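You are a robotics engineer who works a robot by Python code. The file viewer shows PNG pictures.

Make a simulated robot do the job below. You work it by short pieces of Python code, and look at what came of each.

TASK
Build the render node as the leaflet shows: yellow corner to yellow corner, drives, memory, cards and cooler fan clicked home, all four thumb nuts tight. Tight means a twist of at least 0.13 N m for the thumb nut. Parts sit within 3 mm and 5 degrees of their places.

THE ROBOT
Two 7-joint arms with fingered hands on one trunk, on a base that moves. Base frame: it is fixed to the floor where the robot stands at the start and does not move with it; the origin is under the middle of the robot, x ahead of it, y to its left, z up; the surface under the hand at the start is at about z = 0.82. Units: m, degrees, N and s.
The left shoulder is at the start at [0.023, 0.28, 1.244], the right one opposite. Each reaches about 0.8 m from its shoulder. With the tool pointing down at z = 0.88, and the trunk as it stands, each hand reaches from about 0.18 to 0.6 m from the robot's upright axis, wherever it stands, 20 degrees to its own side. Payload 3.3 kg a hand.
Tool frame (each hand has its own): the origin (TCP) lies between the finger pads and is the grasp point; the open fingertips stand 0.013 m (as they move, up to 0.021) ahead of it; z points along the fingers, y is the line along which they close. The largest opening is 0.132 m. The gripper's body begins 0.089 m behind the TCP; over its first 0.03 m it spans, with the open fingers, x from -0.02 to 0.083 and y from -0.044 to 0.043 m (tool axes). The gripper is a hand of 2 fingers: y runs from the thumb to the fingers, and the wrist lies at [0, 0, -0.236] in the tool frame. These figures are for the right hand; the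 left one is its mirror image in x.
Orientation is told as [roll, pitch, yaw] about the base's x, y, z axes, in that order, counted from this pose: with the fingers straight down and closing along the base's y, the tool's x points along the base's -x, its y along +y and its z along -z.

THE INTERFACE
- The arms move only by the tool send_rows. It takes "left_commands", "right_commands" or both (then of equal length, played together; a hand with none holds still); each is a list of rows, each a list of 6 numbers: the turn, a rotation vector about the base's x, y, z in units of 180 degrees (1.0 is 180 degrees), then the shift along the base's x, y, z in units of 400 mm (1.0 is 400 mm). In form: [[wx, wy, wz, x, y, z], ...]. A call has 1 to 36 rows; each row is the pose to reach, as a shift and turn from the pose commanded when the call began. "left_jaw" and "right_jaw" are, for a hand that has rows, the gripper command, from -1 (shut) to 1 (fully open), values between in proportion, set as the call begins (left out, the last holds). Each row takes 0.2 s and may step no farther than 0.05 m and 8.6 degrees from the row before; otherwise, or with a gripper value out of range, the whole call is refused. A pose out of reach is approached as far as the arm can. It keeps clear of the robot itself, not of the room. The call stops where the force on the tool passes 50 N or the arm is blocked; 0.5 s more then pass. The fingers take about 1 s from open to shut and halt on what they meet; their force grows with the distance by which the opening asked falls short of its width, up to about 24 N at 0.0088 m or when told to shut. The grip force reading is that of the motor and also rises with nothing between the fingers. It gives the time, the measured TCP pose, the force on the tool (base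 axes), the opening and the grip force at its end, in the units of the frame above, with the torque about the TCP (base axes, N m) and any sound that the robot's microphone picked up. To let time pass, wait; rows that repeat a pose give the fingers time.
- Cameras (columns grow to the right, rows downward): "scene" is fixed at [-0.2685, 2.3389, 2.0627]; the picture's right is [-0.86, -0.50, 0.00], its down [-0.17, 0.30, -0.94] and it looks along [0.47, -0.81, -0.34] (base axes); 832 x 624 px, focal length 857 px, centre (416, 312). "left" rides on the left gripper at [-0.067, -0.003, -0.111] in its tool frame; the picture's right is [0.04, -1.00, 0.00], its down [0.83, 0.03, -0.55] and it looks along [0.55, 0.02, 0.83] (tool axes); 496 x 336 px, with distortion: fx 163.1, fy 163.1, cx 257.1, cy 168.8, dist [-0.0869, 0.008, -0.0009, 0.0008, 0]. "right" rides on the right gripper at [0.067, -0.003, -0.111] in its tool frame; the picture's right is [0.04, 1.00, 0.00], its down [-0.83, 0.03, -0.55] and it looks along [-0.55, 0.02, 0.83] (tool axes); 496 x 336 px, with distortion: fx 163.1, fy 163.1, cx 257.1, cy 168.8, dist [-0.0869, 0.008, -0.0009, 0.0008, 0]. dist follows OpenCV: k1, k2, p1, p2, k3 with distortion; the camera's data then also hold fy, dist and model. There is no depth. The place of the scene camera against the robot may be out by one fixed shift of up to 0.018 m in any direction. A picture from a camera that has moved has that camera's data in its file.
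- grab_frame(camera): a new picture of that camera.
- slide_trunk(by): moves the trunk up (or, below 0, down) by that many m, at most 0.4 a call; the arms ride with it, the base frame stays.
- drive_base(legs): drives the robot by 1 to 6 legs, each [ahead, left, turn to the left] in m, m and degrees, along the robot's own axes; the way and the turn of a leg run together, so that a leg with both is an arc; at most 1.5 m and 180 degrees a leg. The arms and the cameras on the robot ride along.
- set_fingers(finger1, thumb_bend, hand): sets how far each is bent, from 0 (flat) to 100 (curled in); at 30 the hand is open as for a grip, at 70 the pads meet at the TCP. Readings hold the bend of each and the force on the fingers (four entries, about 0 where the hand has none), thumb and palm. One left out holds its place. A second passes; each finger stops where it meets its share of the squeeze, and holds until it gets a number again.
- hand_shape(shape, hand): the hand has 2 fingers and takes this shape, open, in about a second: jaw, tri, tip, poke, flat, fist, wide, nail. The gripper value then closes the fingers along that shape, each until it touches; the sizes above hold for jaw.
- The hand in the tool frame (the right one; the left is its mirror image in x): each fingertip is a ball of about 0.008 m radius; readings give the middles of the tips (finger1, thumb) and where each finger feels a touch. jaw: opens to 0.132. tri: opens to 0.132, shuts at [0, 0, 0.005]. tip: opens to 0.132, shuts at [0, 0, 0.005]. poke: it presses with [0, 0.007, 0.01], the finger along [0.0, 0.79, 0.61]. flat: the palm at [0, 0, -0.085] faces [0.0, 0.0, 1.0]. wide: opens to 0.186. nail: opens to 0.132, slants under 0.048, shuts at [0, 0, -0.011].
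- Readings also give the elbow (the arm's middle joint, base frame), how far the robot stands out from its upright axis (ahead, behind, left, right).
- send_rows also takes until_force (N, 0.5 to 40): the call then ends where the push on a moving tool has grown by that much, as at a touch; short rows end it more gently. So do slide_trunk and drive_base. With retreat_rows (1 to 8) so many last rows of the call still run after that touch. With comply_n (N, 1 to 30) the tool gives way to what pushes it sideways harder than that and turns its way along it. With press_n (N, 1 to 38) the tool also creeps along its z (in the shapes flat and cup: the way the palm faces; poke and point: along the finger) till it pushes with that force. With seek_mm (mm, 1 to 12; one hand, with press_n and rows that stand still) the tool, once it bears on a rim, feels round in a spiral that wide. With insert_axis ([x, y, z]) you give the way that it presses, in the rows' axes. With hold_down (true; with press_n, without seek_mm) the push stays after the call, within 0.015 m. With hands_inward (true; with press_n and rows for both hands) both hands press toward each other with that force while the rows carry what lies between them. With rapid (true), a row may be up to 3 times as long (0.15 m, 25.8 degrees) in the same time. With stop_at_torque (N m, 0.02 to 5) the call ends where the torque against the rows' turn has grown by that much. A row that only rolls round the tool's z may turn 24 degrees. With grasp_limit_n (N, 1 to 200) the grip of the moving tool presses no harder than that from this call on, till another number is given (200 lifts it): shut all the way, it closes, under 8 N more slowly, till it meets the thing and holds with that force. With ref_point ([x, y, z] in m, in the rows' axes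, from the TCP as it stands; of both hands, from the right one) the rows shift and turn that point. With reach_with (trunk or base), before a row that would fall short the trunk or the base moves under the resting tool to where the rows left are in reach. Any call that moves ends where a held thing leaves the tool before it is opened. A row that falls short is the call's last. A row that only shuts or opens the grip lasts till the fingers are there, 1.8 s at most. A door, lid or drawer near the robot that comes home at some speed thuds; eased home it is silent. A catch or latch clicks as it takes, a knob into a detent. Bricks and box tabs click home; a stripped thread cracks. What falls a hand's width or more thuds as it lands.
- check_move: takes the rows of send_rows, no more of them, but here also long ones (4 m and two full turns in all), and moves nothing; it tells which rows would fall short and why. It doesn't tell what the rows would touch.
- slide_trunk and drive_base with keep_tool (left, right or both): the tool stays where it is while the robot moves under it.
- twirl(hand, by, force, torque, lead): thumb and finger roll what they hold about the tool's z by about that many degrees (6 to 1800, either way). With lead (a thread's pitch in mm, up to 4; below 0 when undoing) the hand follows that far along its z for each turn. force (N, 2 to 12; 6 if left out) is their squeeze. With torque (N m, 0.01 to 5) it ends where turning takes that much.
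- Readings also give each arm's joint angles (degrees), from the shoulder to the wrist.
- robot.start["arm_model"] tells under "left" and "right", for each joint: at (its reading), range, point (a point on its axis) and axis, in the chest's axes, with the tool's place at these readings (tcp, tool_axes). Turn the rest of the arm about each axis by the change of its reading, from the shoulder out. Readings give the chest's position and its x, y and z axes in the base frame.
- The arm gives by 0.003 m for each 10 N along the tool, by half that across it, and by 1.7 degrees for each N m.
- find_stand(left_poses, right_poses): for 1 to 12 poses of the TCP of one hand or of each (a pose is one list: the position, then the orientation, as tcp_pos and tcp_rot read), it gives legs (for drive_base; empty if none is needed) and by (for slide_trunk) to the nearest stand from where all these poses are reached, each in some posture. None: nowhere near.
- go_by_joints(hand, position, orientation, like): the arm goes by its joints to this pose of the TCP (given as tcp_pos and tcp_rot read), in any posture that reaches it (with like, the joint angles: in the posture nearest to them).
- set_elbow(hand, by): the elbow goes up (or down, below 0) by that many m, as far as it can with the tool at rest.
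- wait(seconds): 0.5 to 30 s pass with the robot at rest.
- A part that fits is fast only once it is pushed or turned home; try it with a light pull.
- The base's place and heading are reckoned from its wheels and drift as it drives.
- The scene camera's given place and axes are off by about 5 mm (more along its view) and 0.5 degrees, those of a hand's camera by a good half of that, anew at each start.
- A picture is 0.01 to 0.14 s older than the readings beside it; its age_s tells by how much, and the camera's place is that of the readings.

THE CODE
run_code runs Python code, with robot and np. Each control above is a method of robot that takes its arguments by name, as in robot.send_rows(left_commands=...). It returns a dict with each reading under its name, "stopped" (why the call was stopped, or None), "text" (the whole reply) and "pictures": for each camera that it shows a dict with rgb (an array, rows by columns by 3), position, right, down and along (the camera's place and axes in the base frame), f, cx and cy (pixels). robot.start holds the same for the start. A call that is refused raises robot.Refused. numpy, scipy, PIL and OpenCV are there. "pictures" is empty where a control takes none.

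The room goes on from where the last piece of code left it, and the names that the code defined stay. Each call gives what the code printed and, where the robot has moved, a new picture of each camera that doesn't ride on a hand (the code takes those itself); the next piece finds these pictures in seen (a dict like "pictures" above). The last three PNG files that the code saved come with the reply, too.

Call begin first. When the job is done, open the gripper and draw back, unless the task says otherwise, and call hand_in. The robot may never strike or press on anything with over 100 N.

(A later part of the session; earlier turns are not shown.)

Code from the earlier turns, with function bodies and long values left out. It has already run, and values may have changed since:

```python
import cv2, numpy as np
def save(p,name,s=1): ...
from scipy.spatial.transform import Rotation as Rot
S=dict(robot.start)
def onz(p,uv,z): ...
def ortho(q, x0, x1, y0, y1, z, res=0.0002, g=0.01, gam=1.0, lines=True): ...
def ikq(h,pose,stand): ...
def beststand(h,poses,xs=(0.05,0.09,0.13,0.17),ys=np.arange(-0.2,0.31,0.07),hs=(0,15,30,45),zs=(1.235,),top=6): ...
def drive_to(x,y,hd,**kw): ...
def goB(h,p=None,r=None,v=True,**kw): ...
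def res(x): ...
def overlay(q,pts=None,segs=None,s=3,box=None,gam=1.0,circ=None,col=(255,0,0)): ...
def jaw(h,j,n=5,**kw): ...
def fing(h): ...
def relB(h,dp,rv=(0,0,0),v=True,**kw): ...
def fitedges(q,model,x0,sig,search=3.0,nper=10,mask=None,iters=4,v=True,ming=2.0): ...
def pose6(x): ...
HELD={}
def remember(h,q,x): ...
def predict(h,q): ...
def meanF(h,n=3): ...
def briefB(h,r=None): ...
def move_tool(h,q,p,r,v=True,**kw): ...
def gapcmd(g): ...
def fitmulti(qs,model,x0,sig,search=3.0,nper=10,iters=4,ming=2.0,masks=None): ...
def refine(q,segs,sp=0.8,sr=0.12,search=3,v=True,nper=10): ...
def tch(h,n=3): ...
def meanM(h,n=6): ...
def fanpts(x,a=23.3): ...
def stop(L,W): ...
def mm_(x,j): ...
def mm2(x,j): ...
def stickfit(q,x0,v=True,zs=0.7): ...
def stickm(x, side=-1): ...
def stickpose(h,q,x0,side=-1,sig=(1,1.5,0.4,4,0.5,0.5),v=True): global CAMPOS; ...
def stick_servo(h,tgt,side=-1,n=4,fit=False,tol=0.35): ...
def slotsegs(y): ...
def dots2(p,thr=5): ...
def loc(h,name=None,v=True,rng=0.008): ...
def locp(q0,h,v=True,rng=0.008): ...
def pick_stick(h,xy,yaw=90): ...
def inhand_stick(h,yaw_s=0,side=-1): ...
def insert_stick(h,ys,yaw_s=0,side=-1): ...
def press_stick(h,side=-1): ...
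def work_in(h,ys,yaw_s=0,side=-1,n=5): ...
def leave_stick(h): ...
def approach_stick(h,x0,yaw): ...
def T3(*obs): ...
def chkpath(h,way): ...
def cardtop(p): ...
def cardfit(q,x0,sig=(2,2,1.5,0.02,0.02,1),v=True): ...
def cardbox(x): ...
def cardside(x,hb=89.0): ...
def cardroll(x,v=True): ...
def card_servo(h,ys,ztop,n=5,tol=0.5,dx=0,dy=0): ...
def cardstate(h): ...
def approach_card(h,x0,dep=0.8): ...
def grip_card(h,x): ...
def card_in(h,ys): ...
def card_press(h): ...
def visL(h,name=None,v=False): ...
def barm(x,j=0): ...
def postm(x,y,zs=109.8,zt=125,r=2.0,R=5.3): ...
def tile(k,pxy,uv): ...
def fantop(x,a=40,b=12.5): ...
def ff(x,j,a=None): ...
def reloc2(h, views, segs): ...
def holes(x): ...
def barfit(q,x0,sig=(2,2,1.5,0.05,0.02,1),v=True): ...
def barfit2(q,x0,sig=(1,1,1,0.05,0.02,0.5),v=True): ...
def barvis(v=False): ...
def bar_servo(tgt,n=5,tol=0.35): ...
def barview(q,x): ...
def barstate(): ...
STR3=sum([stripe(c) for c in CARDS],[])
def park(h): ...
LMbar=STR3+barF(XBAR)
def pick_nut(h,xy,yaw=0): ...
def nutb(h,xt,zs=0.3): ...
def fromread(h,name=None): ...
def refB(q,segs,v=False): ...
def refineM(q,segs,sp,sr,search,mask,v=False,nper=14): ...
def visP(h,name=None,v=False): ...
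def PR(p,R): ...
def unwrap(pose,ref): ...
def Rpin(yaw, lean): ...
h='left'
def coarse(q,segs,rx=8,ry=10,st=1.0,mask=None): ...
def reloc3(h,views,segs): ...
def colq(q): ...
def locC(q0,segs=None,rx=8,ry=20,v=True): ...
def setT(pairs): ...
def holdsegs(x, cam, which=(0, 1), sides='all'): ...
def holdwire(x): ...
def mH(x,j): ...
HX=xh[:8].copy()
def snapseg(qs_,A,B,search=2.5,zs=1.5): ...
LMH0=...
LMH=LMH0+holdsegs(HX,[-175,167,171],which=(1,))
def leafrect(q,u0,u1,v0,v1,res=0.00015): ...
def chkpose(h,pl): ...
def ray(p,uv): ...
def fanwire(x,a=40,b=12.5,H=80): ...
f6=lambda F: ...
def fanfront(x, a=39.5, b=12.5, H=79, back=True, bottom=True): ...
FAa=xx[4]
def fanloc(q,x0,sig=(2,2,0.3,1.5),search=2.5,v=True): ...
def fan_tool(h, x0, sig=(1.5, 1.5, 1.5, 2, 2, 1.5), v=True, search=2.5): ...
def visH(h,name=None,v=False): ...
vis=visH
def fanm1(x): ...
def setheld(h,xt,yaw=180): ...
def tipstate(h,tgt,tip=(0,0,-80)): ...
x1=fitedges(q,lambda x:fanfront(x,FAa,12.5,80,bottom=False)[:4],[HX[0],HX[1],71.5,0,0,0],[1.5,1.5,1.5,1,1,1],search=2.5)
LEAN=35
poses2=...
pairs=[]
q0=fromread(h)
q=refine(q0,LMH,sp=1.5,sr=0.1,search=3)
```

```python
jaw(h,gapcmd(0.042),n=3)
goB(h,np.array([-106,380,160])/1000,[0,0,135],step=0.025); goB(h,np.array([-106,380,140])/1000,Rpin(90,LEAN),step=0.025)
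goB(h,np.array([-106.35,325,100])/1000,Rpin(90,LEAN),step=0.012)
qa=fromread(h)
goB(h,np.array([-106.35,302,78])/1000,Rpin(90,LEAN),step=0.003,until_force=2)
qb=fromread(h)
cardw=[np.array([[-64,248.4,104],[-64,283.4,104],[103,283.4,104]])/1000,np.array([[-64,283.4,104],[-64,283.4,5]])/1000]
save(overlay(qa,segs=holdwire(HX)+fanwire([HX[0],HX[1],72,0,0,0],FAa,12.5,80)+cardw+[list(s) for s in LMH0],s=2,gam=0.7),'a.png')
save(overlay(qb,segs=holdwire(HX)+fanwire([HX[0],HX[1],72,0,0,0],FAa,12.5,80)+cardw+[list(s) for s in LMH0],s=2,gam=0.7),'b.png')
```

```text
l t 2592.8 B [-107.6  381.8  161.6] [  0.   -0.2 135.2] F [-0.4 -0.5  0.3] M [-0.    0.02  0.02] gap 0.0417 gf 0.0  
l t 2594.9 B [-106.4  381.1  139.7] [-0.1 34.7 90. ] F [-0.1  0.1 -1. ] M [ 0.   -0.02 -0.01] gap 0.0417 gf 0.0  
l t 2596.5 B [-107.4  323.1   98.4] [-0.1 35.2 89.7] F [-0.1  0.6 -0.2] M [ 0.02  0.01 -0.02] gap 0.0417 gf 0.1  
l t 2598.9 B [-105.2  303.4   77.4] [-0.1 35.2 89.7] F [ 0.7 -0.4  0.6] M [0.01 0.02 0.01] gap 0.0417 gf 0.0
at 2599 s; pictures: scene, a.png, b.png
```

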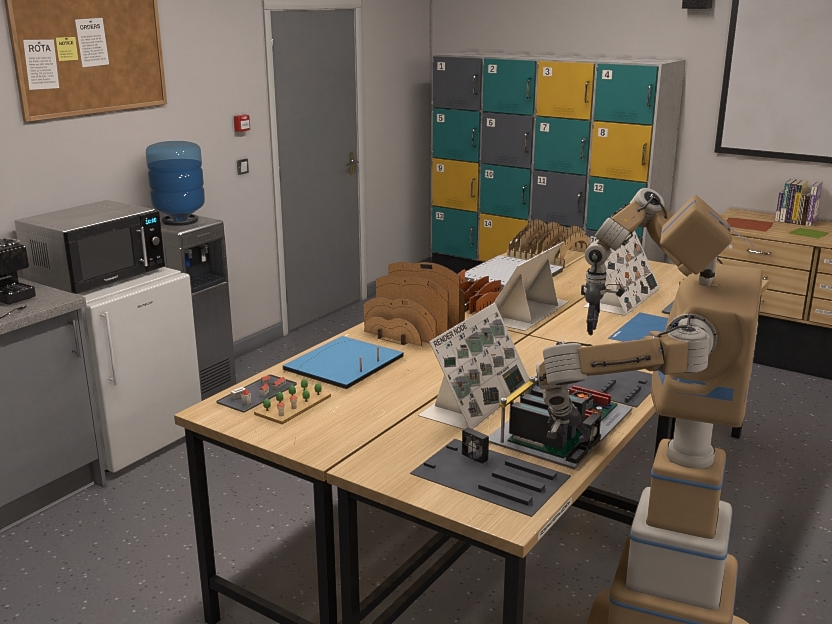

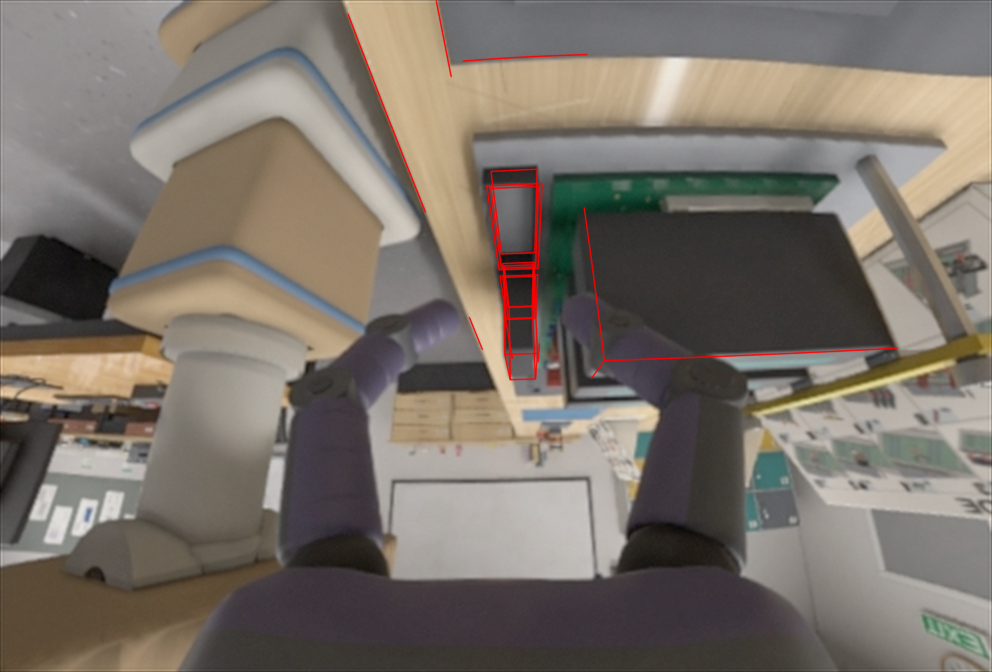

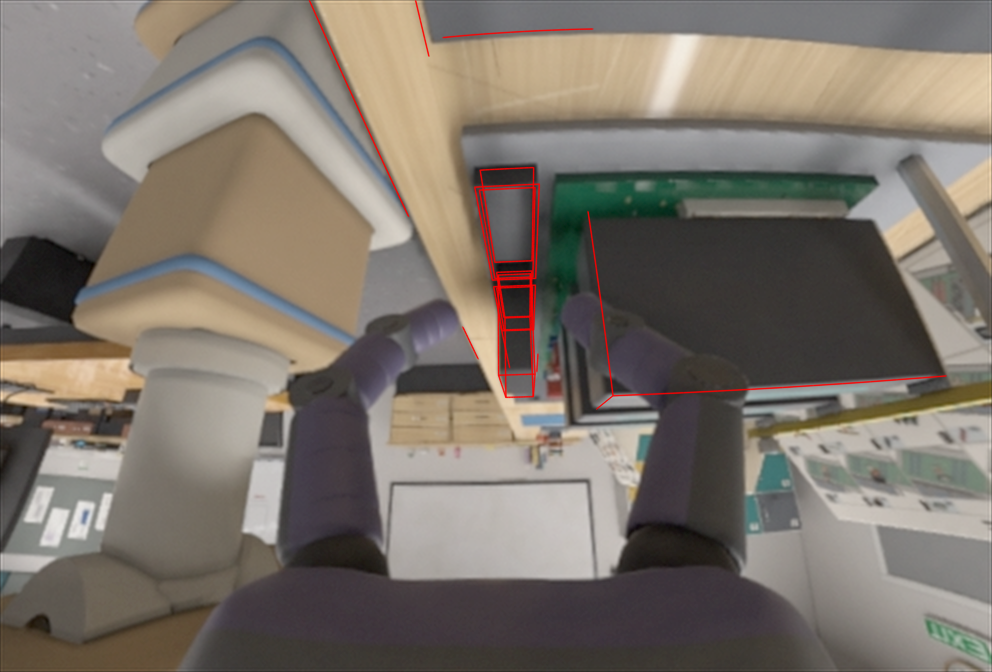

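```python
xc,y1,y2,a_,b_,zf,zt,w_=HX
mm=lambda A,B:(np.array(A,float)/1000,np.array(B,float)/1000)
HS=[mm([xc-b_,y2+a_+w_,zt],[xc+b_,y2+a_+w_,zt]),mm([xc-b_,y2+a_+w_,zf+1],[xc+b_,y2+a_+w_,zf+1]),
    mm([xc-b_,y2-a_+8,zf+1],[xc-b_,y2+a_-22,zf+1]),mm([xc+b_,y2-a_+8,zf+1],[xc+b_,y2+a_-22,zf+1]),
    mm([xc-b_+2,y2-a_,zf+1],[xc+b_-2,y2-a_,zf+1]),
    mm([xc-b_-w_,y2+a_+w_,zf+2],[xc-b_-w_,y2+a_+w_,zt]),mm([xc+b_+w_,y2+a_+w_,zf+2],[xc+b_+w_,y2+a_+w_,zt]),
    mm([xc+b_+w_,y2-a_+8,zt],[xc+b_+w_,y2+a_-2,zt])]
q2s=[]
for qq in (qa,qb):
    q=refine(qq,HS,sp=1.2,sr=0.06,search=1.6,nper=8); q2s.append(q); print(np.round((q['tp']-qq['tp'])*1000,2))
save(np.hstack([overlay(q2s[1],segs=holdwire(HX)[3:],s=8,gam=0.6,box=(222,55,75,100)),overlay(q2s[1],s=8,gam=0.6,box=(222,55,75,100))]),'a.png')
save(ortho(q2s[1],-0.2,0.14,0.26,0.37,-0.0,res=0.0003,g=0.02,gam=0.8).transpose(1,0,2)[::-1].copy() if False else ortho(q2s[1],-0.2,0.14,0.24,0.38,0.0,res=0.0003,g=0.02,gam=0.8),'b.png')
```

```text
fit n 64 / 64 rms px 0.39 x [ 2.31  0.88 -0.18 -0.07  0.    0.  ] sd [0.24 0.57 0.62 0.1  0.06 0.06]
[ 2.29 -0.3   1.08]
fit n 58 / 64 rms px 0.32 x [ 0.76  0.67  0.67 -0.   -0.02 -0.01] sd [0.22 0.34 0.49 0.06 0.06 0.06]
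[ 0.68 -0.89  0.4 ]
at 2599 s; pictures: a.png, b.png
```

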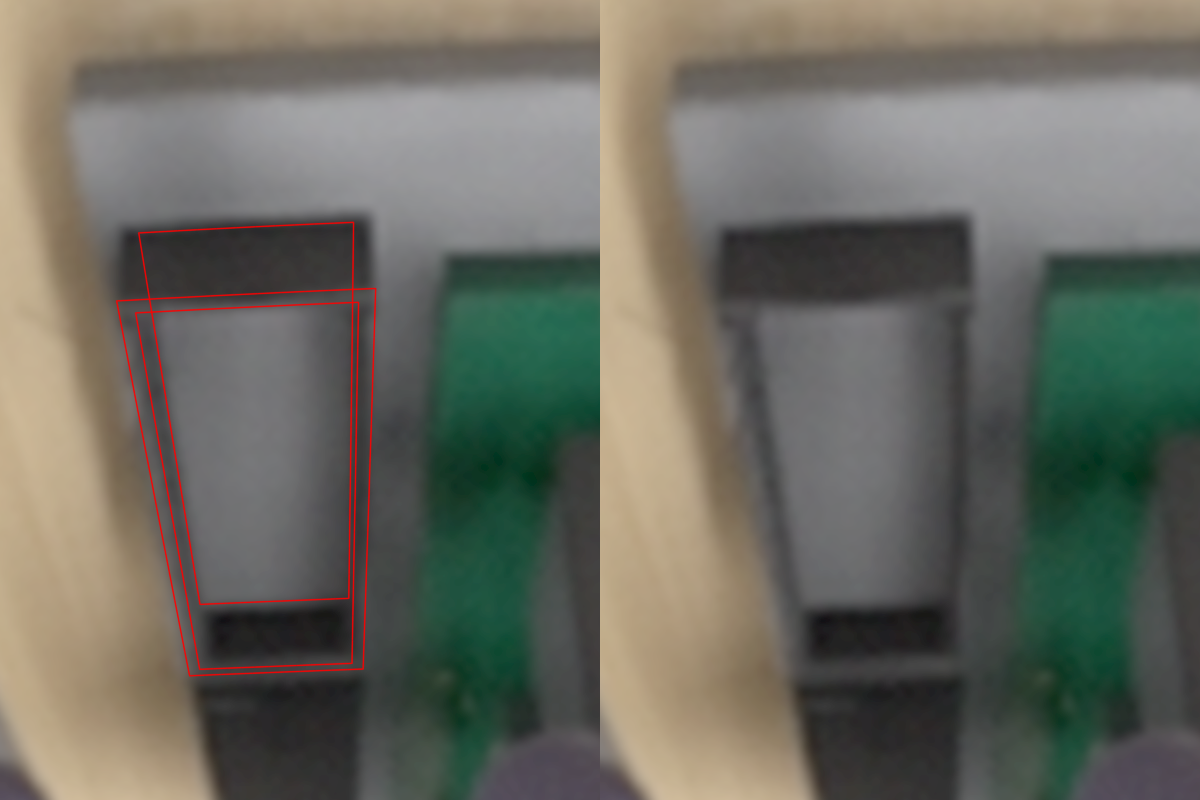

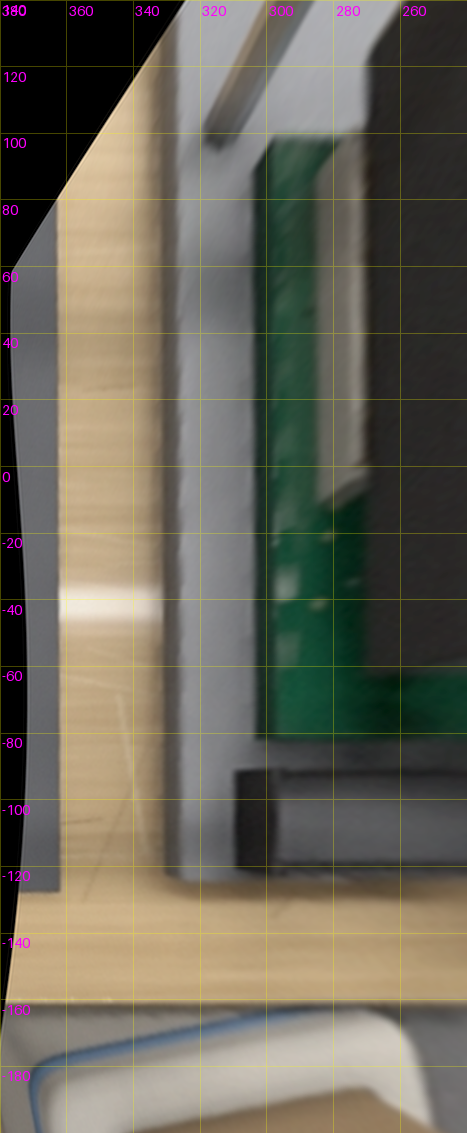

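```python
LMS2=[snapseg(q2s,[-120,355.7,-15],[-20,355.7,-15],zs=0.1),
      snapseg(q2s,[-115,318.4,-19],[-60,318.4,-19],zs=0.1,search=1.5),
      snapseg(q2s,[-20,318.6,-19],[90,318.8,-19],zs=0.1,search=1.5),
      snapseg(q2s,[-76,296.5,-8.5],[30,296.7,-8.5],zs=0.1,search=1.5),
      snapseg(q2s,[-82,268,0],[-82,294,0],zs=0.1,search=1.5),
      snapseg(q2s,[-171,250,-19],[-171,360,-19],zs=0.1,search=3),
      snapseg(q2s,[-58,283.4,11],[-12,283.4,11],zs=0.1,search=2.5),
      snapseg(q2s,[10,283.4,104.3],[98,283.4,104.3],zs=1,search=2)]
LMS2+=[HS[1],HS[5],HS[6]]
for qq,q2 in zip((qa,qb),q2s):
    q=refine(qq,LMS2,sp=1.5,sr=0.1,search=3); print(np.round((q['tp']-q2['tp'])*1000,2))
save(overlay(q,segs=[list(s) for s in LMS2],s=2,gam=0.7),'a.png')
goB(h,np.array([-106.35,330,110])/1000,Rpin(90,LEAN),step=0.01)
goB(h,np.array([-60,420,150])/1000,Rpin(100,LEAN),step=0.02)
goB(h,np.array([70,433,130])/1000,Rpin(170,LEAN),step=0.02); qa=fromread(h)
goB(h,np.array([85,431,92])/1000,Rpin(170,LEAN),step=0.01); qb=fromread(h)
FA2=[139,422,64.7,0,0,80]
save(np.hstack([overlay(qq,segs=fanwire(FA2,FAa,12.5,80),s=4,gam=0.6,box=(176,60,160,150)) for qq in (qa,qb)]),'b.png')
```

```text
fit n [20, 20] rms px 0.48 x [-0.2   0.22 -0.05] sd [0.14 0.15 0.12]
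fit n [20, 20] rms px 0.21 x [-0.15 -0.11 -0.01] sd [0.15 0.15 0.1 ]
fit n [20, 20] rms px 0.25 x [ 0.02  0.35 -0.01] sd [0.15 0.17 0.1 ]
fit n [20, 20] rms px 0.15 x [-0.5   0.03  0.  ] sd [0.17 0.18 0.1 ]
fit n [20, 20] rms px 0.15 x [ 0.65  0.89 -0.  ] sd [0.22 0.15 0.1 ]
fit n [20, 20] rms px 0.23 x [-1.08 -0.87 -0.02] sd [0.18 0.15 0.1 ]
fit n [20, 18] rms px 0.15 x [-0.6 -0.7  0. ] sd [0.37 0.33 0.1 ]
fit n [20, 19] rms px 0.13 x [-3.68 -2.57 -1.11] sd [1.01 1.01 0.23]
fit n 109 / 110 rms px 0.14 x [1.89 0.89 0.91 0.02 0.09 0.07] sd [0.36 0.33 0.24 0.09 0.09 0.05]
[-0.23 -0.93 -0.58]
fit n 110 / 110 rms px 0.15 x [ 0.89  0.81  0.25 -0.02 -0.02 -0.09] sd [0.24 0.28 0.18 0.09 0.06 0.04]
[0.13 0.32 0.33]
l t 2600.4 B [-106.2  329.3  111.4] [ 0.1 35.  90.4] F [ 0.5 -0.1 -0.5] M [-0.    0.03  0.01] gap 0.0417 gf 0.0  
l t 2602.0 B [-60.3 420.  150.5] [  0.1  34.8 100.1] F [ 0.8 -0.6 -0.7] M [-0.01  0.01  0.04] gap 0.0417 gf 0.0  
l t 2604.6 B [ 71.1 429.9 127.3] [  0.4  35.  170.3] F [ 1.1 -0.   0.4] M [0.   0.   0.02] gap 0.0417 gf 0.0  
l t 2605.8 B [ 83.1 432.9  91.8] [ -0.5  34.8 169.8] F [0.8 0.1 0.4] M [ 0.02 -0.03 -0.02] gap 0.0417 gf 0.1
at 2606 s; pictures: scene, a.png, b.png
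```

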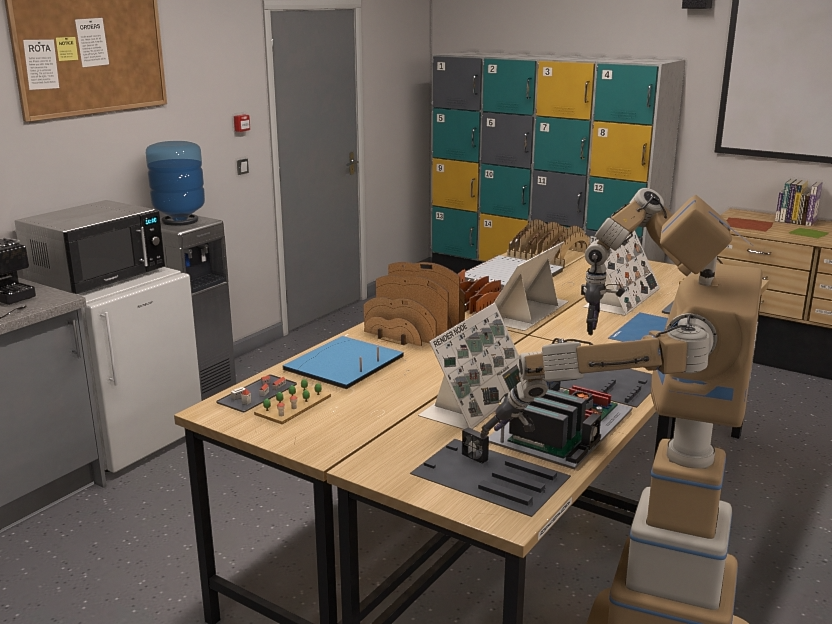

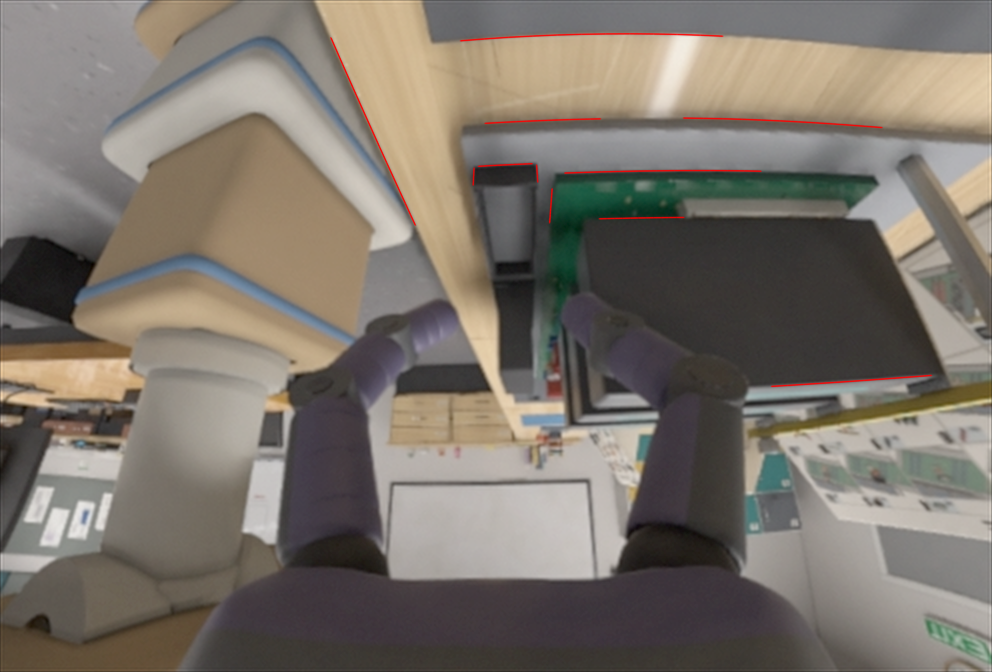

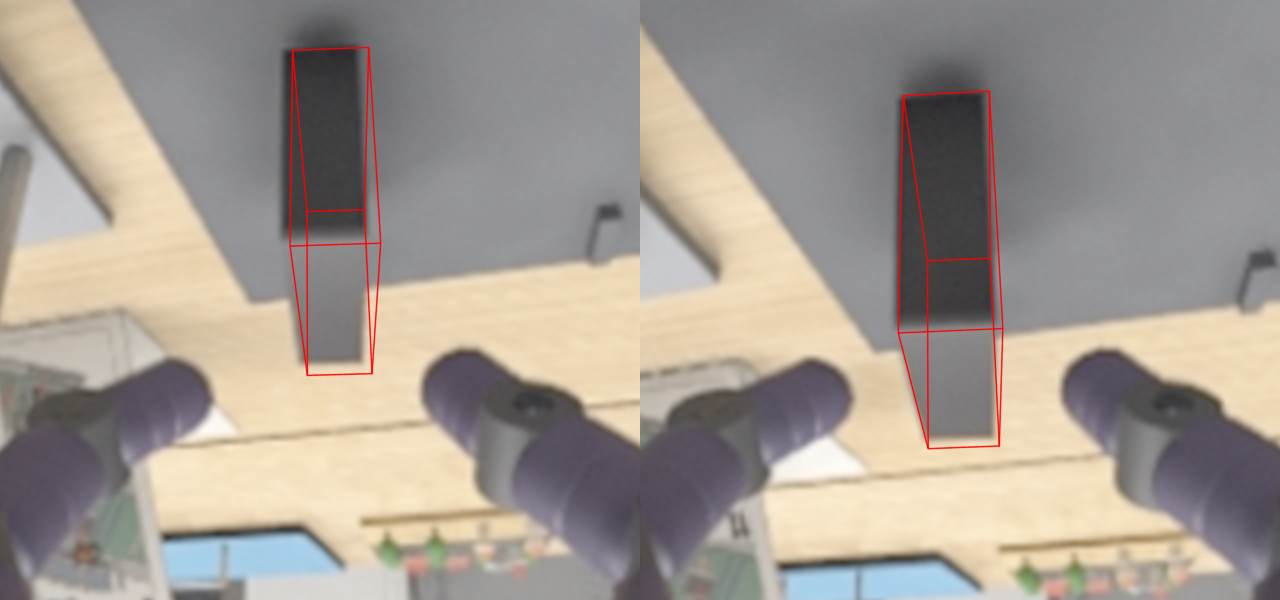

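```python
def fanside(x,b=12.2,cc=2.0,bottom=True):
    c,R=pose6(x[:6]); P_=lambda u,v,w:c+R@np.array([u,v,w])/1000; L=[]
    for s in (-1,1):
        L+=[(P_(s*b,40,-20),P_(s*b,40,-48)),(P_(s*b,40,-48),P_(s*b,40,-76)),(P_(s*b,20,0),P_(s*b,-35,0))]
    L+=[(P_(-b+2,-40+cc,0),P_(b-2,-40+cc,0)),(P_(-b+2,40-cc*0.3,-cc*0.6),P_(b-2,40-cc*0.3,-cc*0.6))]
    if bottom: L+=[(P_(-b+2,40,-80+cc*0.5),P_(b-2,40,-80+cc*0.5))]
    return L
qs=[qa,qb]
xs=fitmulti(qs,lambda x,j:fanside([x[0]+x[6]*j,x[1]+x[7]*j,x[2]+x[8]*j,0,0,x[3]],x[4],x[5]),[139,420,64.5,80,12.2,2,0,0,0],[3,3,1.5,2,0.7,1.5,0.7,0.9,0.7],search=3.5)
save(np.hstack([overlay(qq,segs=[list(s) for s in fanside([xs[0]+xs[6]*j,xs[1]+xs[7]*j,xs[2]+xs[8]*j,0,0,xs[3]],xs[4],xs[5])],s=7,gam=0.6,box=(226,60,70,125)) for j,qq in enumerate(qs)]),'a.png')
```

```text
fit n [90, 90] rms px 0.18 x [147.27 417.09  54.14  80.07  13.15  -3.21  -0.04   1.57   2.7 ] sd [0.86 0.2  0.88 0.1  0.08 0.58 0.4  0.12 0.43]
at 2606 s; pictures: a.png
```

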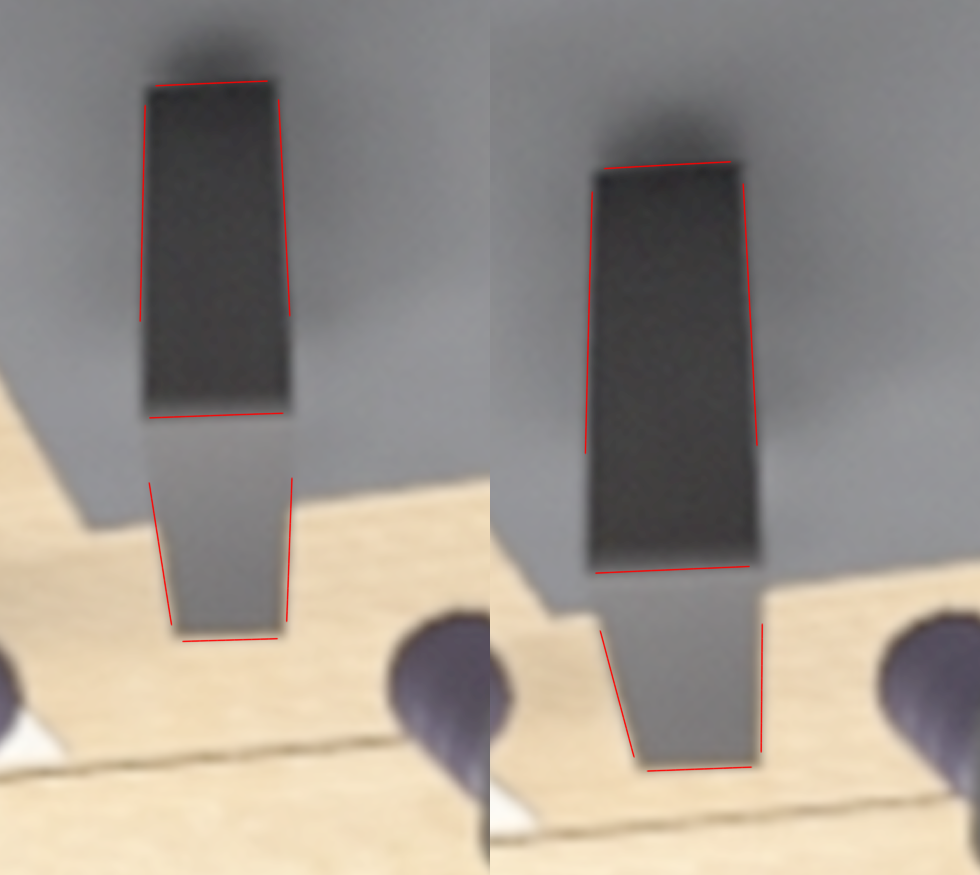

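```python
for qq in qs:
    for b_,cc in ((12.5,1.5),(12.0,2.0),(12.0,3.0)):
        x=fitedges(qq,lambda x:fanside([x[0],x[1],x[2],0,0,x[3]],b_,cc),[140,419.5,63,80],[3,3,3,2],search=3)
# raw edge positions, intersected with known planes
for qq,pts in ((qa,[(256.2,71.6),(256.5,118),(258.2,150.3)]),(qb,[(251.5,83.5),(252,140.3),(255.7,169.3)])):
    print(np.round(qq['position']*1000,1),np.round(onz(qq,pts[0],-0.0145)*1000,1),np.round(onz(qq,pts[1],0.0635)*1000,1),np.round(onz(qq,pts[2],0.0645)*1000,1))
save(overlay(qb,segs=[list(s) for s in LMbar+LMS2],s=2,gam=0.7),'a.png')
```

```text
fit n 90 / 90 rms px 0.36 x [141.06 418.42  60.28  80.15] sd [0.43 0.13 0.53 0.15]
fit n 80 / 90 rms px 0.2 x [136.73 419.34  65.17  80.19] sd [0.42 0.12 0.41 0.15]
fit n 80 / 90 rms px 0.16 x [135.85 419.55  66.15  80.23] sd [0.4  0.12 0.39 0.15]
fit n 90 / 90 rms px 0.28 x [141.23 420.18  61.98  80.19] sd [0.31 0.11 0.31 0.13]
fit n 90 / 90 rms px 0.47 x [139.04 420.76  63.97  80.26] sd [0.33 0.11 0.27 0.15]
fit n 90 / 90 rms px 0.47 x [138.07 421.02  64.85  80.31] sd [0.32 0.11 0.29 0.13]
[-44.4 455.3 179.4] [ 98.7 426.5 -14.5] [ 96.4 426.5  63.5] [168.4 413.6  64.5]
[-31.9 458.8 145.6] [100.2 428.2 -14.5] [ 98.4 428.2  63.5] [170.5 415.8  64.5]
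code30:11: RuntimeWarning: invalid value encountered in cast
  cv2.polylines(im,[np.round(tr(proj(q,L))*16).astype(np.int32)],False,col,1,cv2.LINE_AA,4)
at 2606 s; pictures: a.png
```

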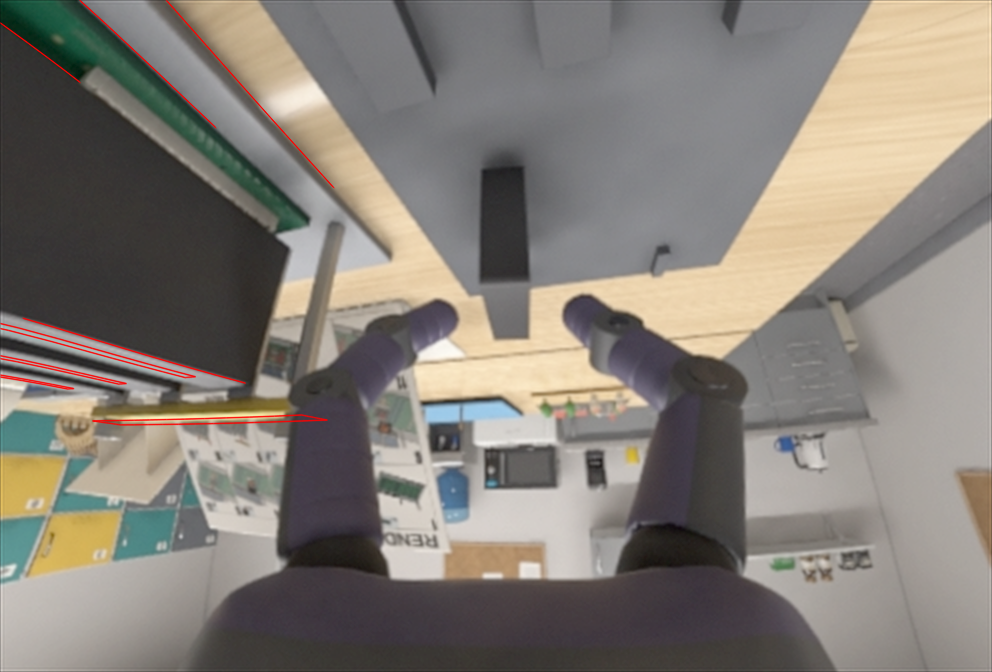

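```python
def fanloc2(q,x0,sig=(2,2,2,1.5),search=2.5,v=True):
    return fitedges(q,lambda x:fanside([x[0],x[1],x[2],0,0,x[3]],12.4,1.7),x0,sig,search=search,v=v)
def cornerpose(x,back=0):
    c,R=pose6([x[0],x[1],x[2],0,0,x[3]]); Rt=Rpin(x[3]+90,LEAN); return c+R@np.array([0,31.5,-8.5])/1000-Rt[:,2]*(5+back)/1000,Rt
x=fanloc2(qb,[141,420.2,62,80.2])
move_tool(h,qb,*cornerpose(x,22),step=0.005,until_force=2)
q=fromread(h); x=fanloc2(q,x)
move_tool(h,q,*cornerpose(x,0),step=0.003,until_force=2)
for i in range(4):
    q=fromread(h); x=fanloc2(q,x); p_,Rt=cornerpose(x); e=(p_-q['tp'])*1000; print('err',np.round(e,2),'in tool',np.round(Rt.T@e,2))
    if np.abs(e).max()<0.8: break
    move_tool(h,q,p_,Rt,hold=1,v=False)
save(np.hstack([overlay(q,segs=[list(s) for s in fanside([x[0],x[1],x[2],0,0,x[3]],12.4,1.7)],s=6,gam=0.6,box=(206,70,100,130)),overlay(q,s=6,gam=0.6,box=(206,70,100,130))]),'a.png')
```

```text
fit n 90 / 90 rms px 0.3 x [140.69 420.32  62.47  80.21] sd [0.31 0.11 0.31 0.12]
l t 2607.3 B [ 95.8 427.9  78.4] [  0.   35.2 169.8] F [-0.   0.5 -0.4] M [0.04 0.02 0.02] gap 0.0417 gf 0.1  
fit n 90 / 90 rms px 0.37 x [140.68 419.79  62.43  80.16] sd [0.28 0.1  0.27 0.12]
l t 2609.2 B [106.8 425.4  58.2] [  0.   35.1 169.8] F [-0.6 -0.6 -0.1] M [ 0.   -0.02 -0.03] gap 0.0417 gf 0.1  
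fit n 90 / 90 rms px 0.34 x [140.08 420.02  63.42  80.18] sd [0.21 0.08 0.17 0.11]
err [0.31 0.2  1.02] in tool [ 0.81 -0.26 -0.68]
fit n 90 / 90 rms px 0.4 x [139.7  419.07  63.39  80.06] sd [0.21 0.08 0.17 0.11]
err [-0.96 -0.06  0.62] in tool [-0.41  0.22 -1.04]
fit n 90 / 90 rms px 0.42 x [139.82 419.26  62.74  79.98] sd [0.22 0.09 0.19 0.11]
err [ 0.11 -0.08 -1.02] in tool [-0.48  0.06  0.9 ]
fit n 90 / 90 rms px 0.36 x [140.52 421.02  62.81  80.17] sd [0.22 0.09 0.17 0.11]
err [0.14 0.   1.56] in tool [ 1.01 -0.02 -1.2 ]
at 2611 s; pictures: scene, a.png
```

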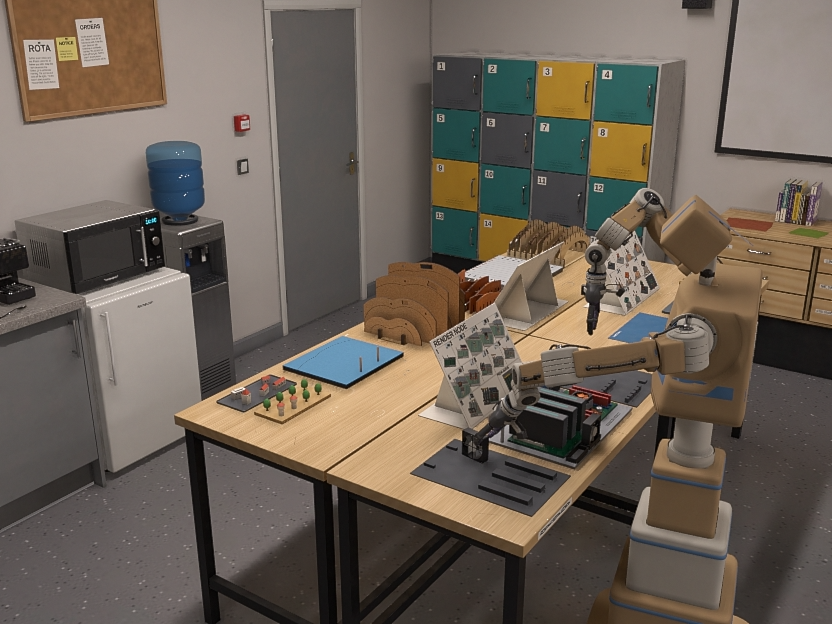

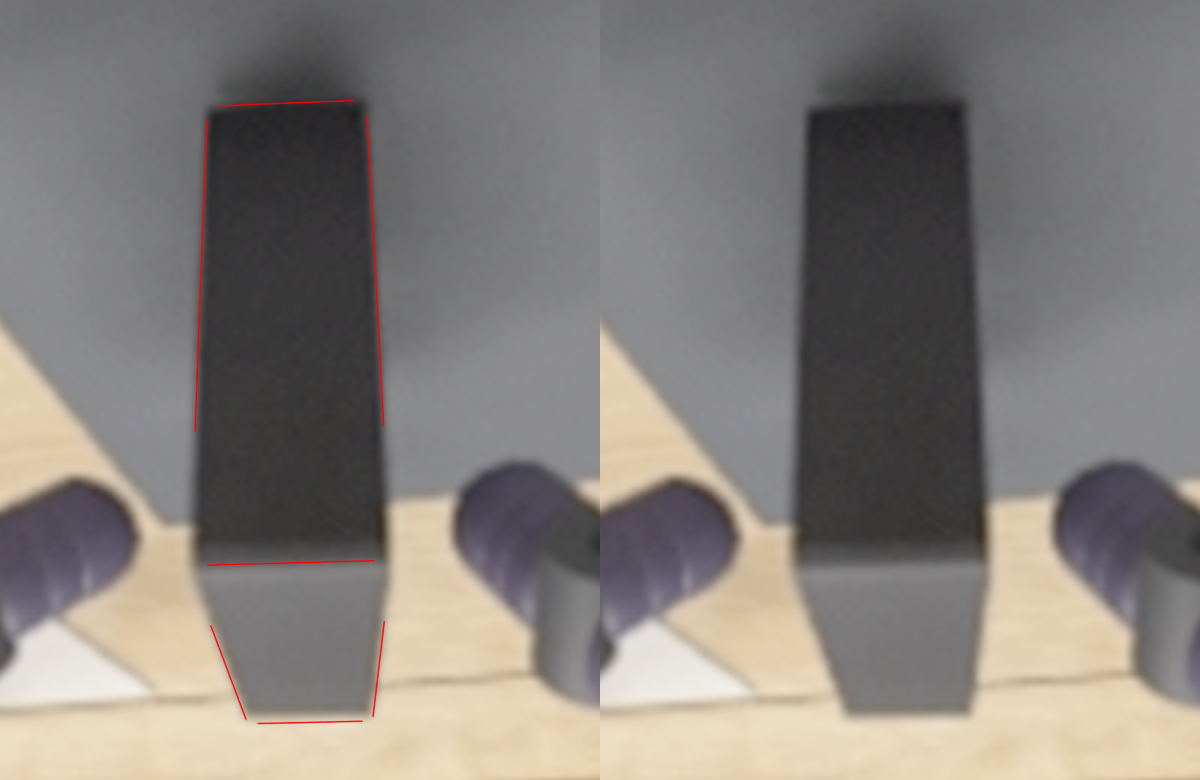

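```python
def fanside(x,b=12.3,cc=4.0,bottom=True):
    c,R=pose6(x[:6]); P_=lambda u,v,w:c+R@np.array([u,v,w])/1000; L=[]; k=0.293*cc
    for s in (-1,1):
        L+=[(P_(s*b,40,-20),P_(s*b,40,-48)),(P_(s*b,40,-48),P_(s*b,40,-74)),(P_(s*b,20,0),P_(s*b,-33,0))]
    L+=[(P_(-b+2,-40+cc*0.87,0),P_(b-2,-40+cc*0.87,0)),(P_(-b+2,40-k,-k),P_(b-2,40-k,-k))]
    if bottom: L+=[(P_(-b+2,40-k,-80+k),P_(b-2,40-k,-80+k))]
    return L
q=fromread(h)
xx=fitedges(q,lambda x:fanside([x[0],x[1],x[2],0,0,x[3]],x[4],x[5]),[140,420,63.5,80.1,12.3,4],[2,2,2,1,0.4,1.5],search=2.5)
FB_,FCC=xx[4],xx[5]
def fanloc2(q,x0,sig=(2,2,2,1.5),search=2.5,v=True):
    return fitedges(q,lambda x:fanside([x[0],x[1],x[2],0,0,x[3]],FB_,FCC),x0,sig,search=search,v=v)
x=fanloc2(q,xx[:4]); p_,Rt=cornerpose(x); e=(p_-q['tp'])*1000; print('err',np.round(e,2),'in tool',np.round(Rt.T@e,2))
save(overlay(q,segs=[list(s) for s in fanside([x[0],x[1],x[2],0,0,x[3]],FB_,FCC)],s=6,gam=0.6,box=(206,70,100,130)),'a.png')
```

```text
fit n 90 / 90 rms px 0.15 x [146.39 420.19  59.81  80.08  13.19  -3.43] sd [1.42 0.35 0.84 0.11 0.18 1.39]
fit n 90 / 90 rms px 0.15 x [146.42 420.19  59.8   80.08] sd [0.2  0.08 0.13 0.11]
err [ 5.89 -1.75 -4.01] in tool [2.7  0.7  6.78]
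at 2611 s; pictures: a.png
```

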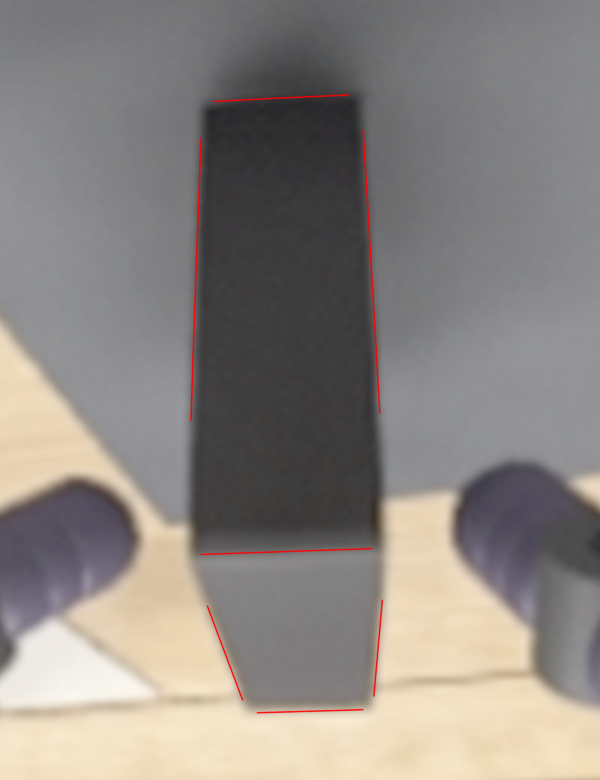

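```python
FB_,FCC=12.45,3.0
def fanfit6(q,x0,sig=(1.5,1.5,1.5,1.0,0.5,1.0),search=2.5,v=True,bottom=True):
    return fitedges(q,lambda x:fanside(x,FB_,FCC,bottom),x0,sig,search=search,v=v)
x6=fanfit6(q,[139,420.7,63.8,0,0,80.1],sig=(2,2,2,0.3,0.3,1)); x=[x6[0],x6[1],x6[2],x6[5]]
p_,Rt=cornerpose(x); e=(p_-q['tp'])*1000; print('err',np.round(e,2),'in tool',np.round(Rt.T@e,2))
assert np.abs(e).max()<3
jaw(h,-1,n=6,grasp_limit_n=4); tch(h,2); q=fromread(h); x6=fanfit6(q,x6); print(meanF(h))
jaw(h,-1,n=4,grasp_limit_n=20); tch(h,3); q=fromread(h); x6=fanfit6(q,x6); print(meanF(h)); remember(h,q,x6); print(np.round(HELD[h][0]*1000,1))
relB(h,[0,0,0.005],step=0.001,hold=2); m,f=meanM(h,8); print(np.round(m,3),np.round(f,2))
q=fromread(h); xp=predict(h,q); print('pred',np.round(xp,2)); x6=fanfit6(q,xp,sig=(1.5,1.5,1.5,3,1,1),search=3)
save(np.hstack([overlay(q,segs=[list(s) for s in fanside(xp,FB_,FCC)],s=6,gam=0.6,box=(206,70,100,130)),overlay(q,s=6,gam=0.6,box=(206,70,100,130))]),'a.png')
```

```text
fit n 90 / 90 rms px 0.11 x [140.73 421.52  63.06   0.75  -0.03  80.11] sd [0.2  0.08 0.12 0.09 0.13 0.16]
err [ 0.2  -0.42 -0.74] in tool [-0.21  0.38  0.76]
t 2614.5 touch [[-0.2, 12.1, 5.2], [0.0, -13.3, 3.9]] gap 0.0223 ff [3.9, 0.0, 0.0, 0.0, 3.8, 0.0] tips [[-0.1, 17.8, 4.3], [0.3, -19.8, 4.4]]
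fit n 90 / 90 rms px 0.11 x [141.   422.58  62.97   0.83   0.52  79.51] sd [0.2  0.08 0.12 0.09 0.14 0.16]
[ 0.35 -0.36  0.08]
t 2617.6 touch [[-0.2, 12.2, 5.0], [0.2, -12.8, 3.8]] gap 0.0206 ff [18.3, 0.0, 0.0, 0.1, 18.3, 0.1] tips [[0.0, 17.5, 4.8], [0.5, -18.0, 4.2]]
fit n 90 / 90 rms px 0.1 x [140.7  422.34  63.14   1.07   0.02  80.01] sd [0.2  0.08 0.12 0.09 0.14 0.16]
[ 0.16 -0.11 -0.06]
[30.6 -0.3 16.5]
l t 2619.8 B [106.5 426.1  64.5] [  0.   34.7 169.9] F [-0.4  0.8 -1.4] M [-0.    0.04  0.01] gap 0.0206 gf 19.9  
[0.012 0.031 0.002] [-0.21  0.24 -0.6 ]
pred [139.56 420.59  68.5    1.12   0.04  79.84]
fit n 90 / 90 rms px 0.1 x [139.57 420.63  67.14   3.45   0.12  79.9 ] sd [0.21 0.08 0.12 0.09 0.14 0.16]
at 2622 s; pictures: scene, a.png
```

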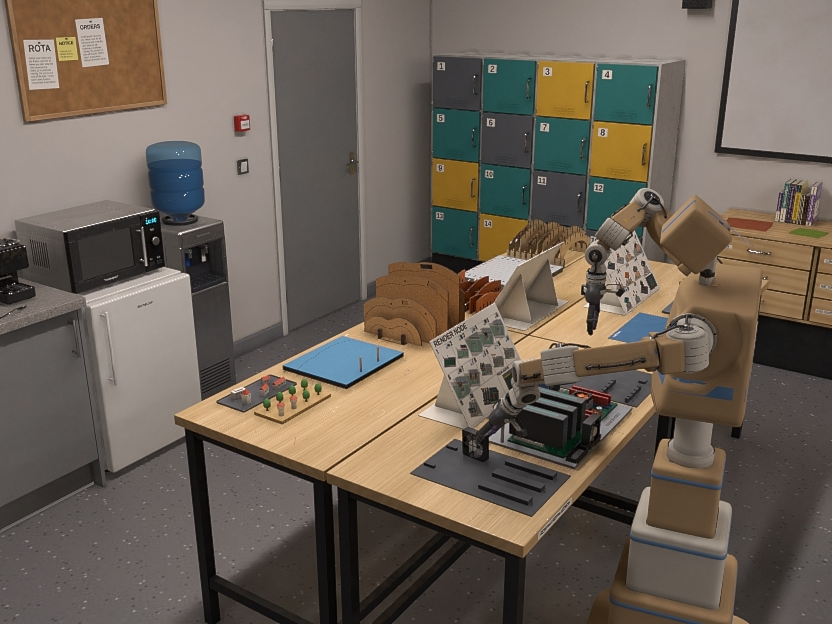

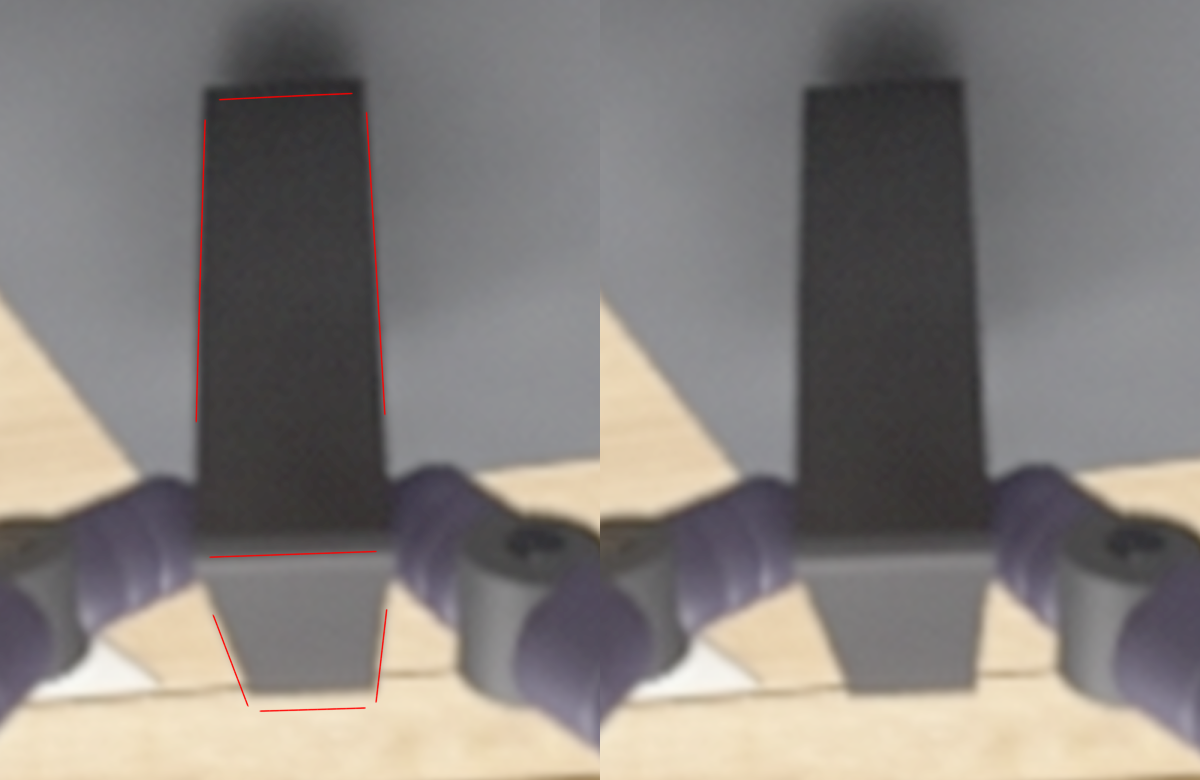

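```python
remember(h,q,x6)
jaw(h,-1,n=2,grasp_limit_n=200); print(S[h+'_grasp_force'],S[h+'_finger_gap'])
relB(h,[0,0,0.006],step=0.001,hold=2)
for i in range(3):
    q=fromread(h); xp=predict(h,q); x6=fanfit6(q,xp,sig=(1.5,1.5,1.5,4,1,1),search=3.5,v=False); remember(h,q,x6)
    c,R=pose6(x6); print(S['t'],np.round(x6,2),'far bottom z',np.round((c*1000+R@[0,-40,-80])[2],1),'inhand',np.round(HELD[h][0]*1000,1))
    m,f=meanM(h,10); print('   ',np.round(m,3),np.round(f,2))
tch(h,3)
save(overlay(q,segs=[list(s) for s in fanside(x6,FB_,FCC)],s=6,gam=0.6,box=(206,70,100,130)),'a.png')
```

```text
24.2 0.0205
l t 2624.8 B [108.1 425.8  70.4] [ -0.1  34.6 169.8] F [-0.6 -0.1 -0.5] M [0.02 0.05 0.01] gap 0.0208 gf 23.9  
2624.8 [140.84 420.07  73.12   3.5   -0.24  80.2 ] far bottom z -9.2 inhand [29.9 -0.2 17.7]
    [ 0.003  0.033 -0.003] [ 0.13  0.1  -1.01]
2627.8 [140.82 420.09  73.15   3.48  -0.26  80.22] far bottom z -9.1 inhand [29.8 -0.2 17.6]
    [0.008 0.025 0.001] [-0.   -0.24 -0.72]
2630.8 [140.84 420.11  73.1    3.49  -0.1   80.13] far bottom z -9.2 inhand [29.8 -0.2 17.7]
    [ 0.005  0.025 -0.002] [ 0.04  0.28 -0.86]
t 2635.3 touch [[0.3, 11.8, 5.4], [-0.3, -13.1, 4.8]] gap 0.0206 ff [22.5, 0.0, 0.0, 0.1, 22.6, 0.0] tips [[0.0, 17.5, 4.8], [0.5, -18.0, 4.2]]
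at 2635 s; pictures: scene, a.png
```

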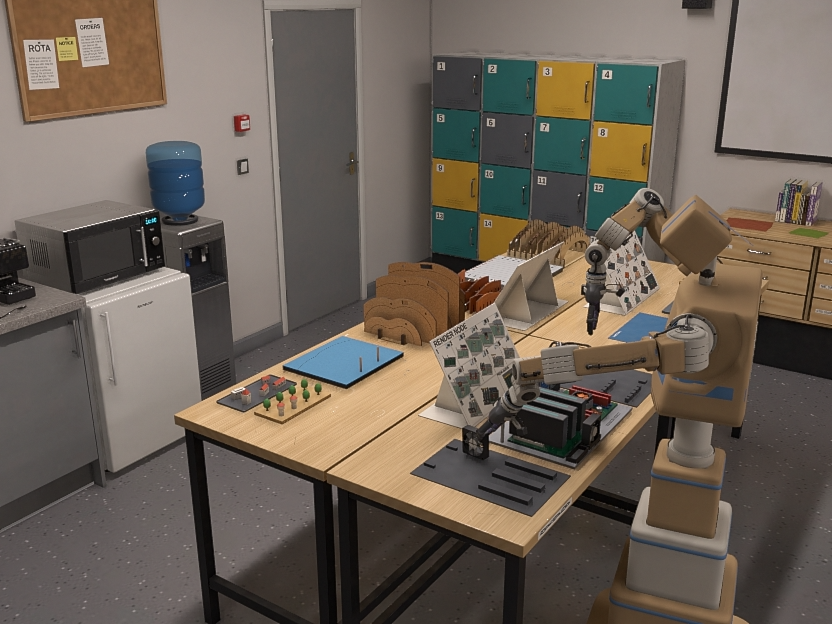

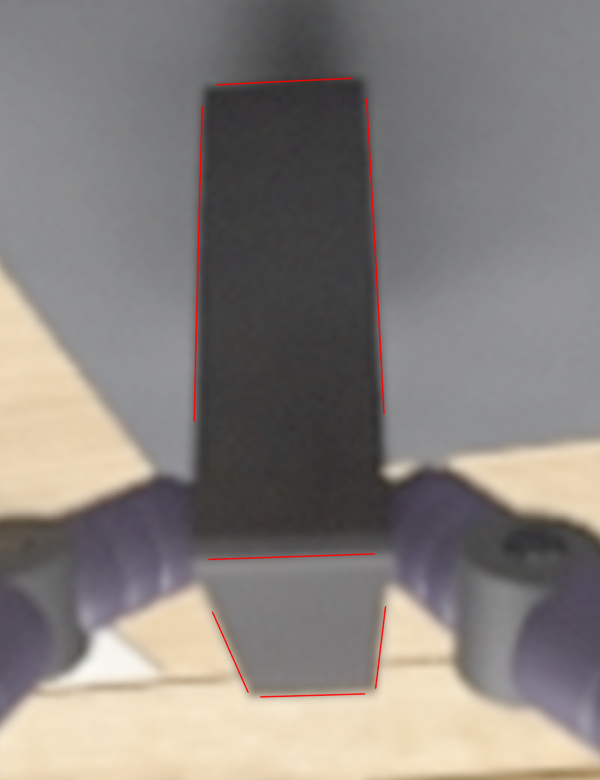

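```python
relB(h,[0,0,0.05],step=0.006,v=False)
goB(h,np.array([30,440,125])/1000,Rpin(135,LEAN+2.5),step=0.012,astep=3,v=False)
goB(h,np.array([-106,420,115])/1000,Rpin(90,LEAN+2.5),step=0.012,astep=3)
q=fromread(h); xp=predict(h,q); x6=fanfit6(q,xp,sig=(1,1,1,3,1,1),search=3); print('pred',np.round(xp,2)); remember(h,q,x6)
goB(h,np.array([-106,335,103])/1000,Rpin(90,LEAN+2.5),step=0.01)
LMHcur=LMS2[:4]+LMS2[5:8]
q=vis(h,v=True); xp=predict(h,q); x6=fanfit6(q,xp,sig=(1,1,1,2,1,1),search=2.5); print('pred',np.round(xp,2))
save(overlay(q,segs=[list(s) for s in LMS2+fanside(x6,FB_,FCC)],s=2,gam=0.7),'a.png')
```

```text
l t 2644.7 B [-105.6  418.4  115.5] [ 0.1 37.7 90. ] F [-0.7  0.5 -0.1] M [0.03 0.01 0.02] gap 0.0206 gf 23.8  
fit n 84 / 90 rms px 0.41 x [-104.82  388.58  120.89    0.69    0.79    0.84] sd [0.13 0.25 0.16 0.14 0.23 0.26]
pred [-106.29  383.81  119.26    0.52   -0.04    0.2 ]
l t 2647.7 B [-106.9  336.2  103.3] [-0.4 37.4 89.8] F [ 0.8  0.1 -1.8] M [ 0.   -0.02 -0.01] gap 0.0206 gf 23.9  
fit n 68 / 70 rms px 0.17 x [-0.04  0.06  0.05  0.02  0.01  0.01] sd [0.26 0.22 0.22 0.05 0.04 0.04]
fit n 81 / 90 rms px 0.33 x [-107.7   303.85  106.51    2.39    0.     -1.14] sd [0.1  0.23 0.15 0.13 0.19 0.2 ]
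pred [-105.87  305.43  108.19    1.09    0.53    0.97]
at 2648 s; pictures: scene, a.png
```

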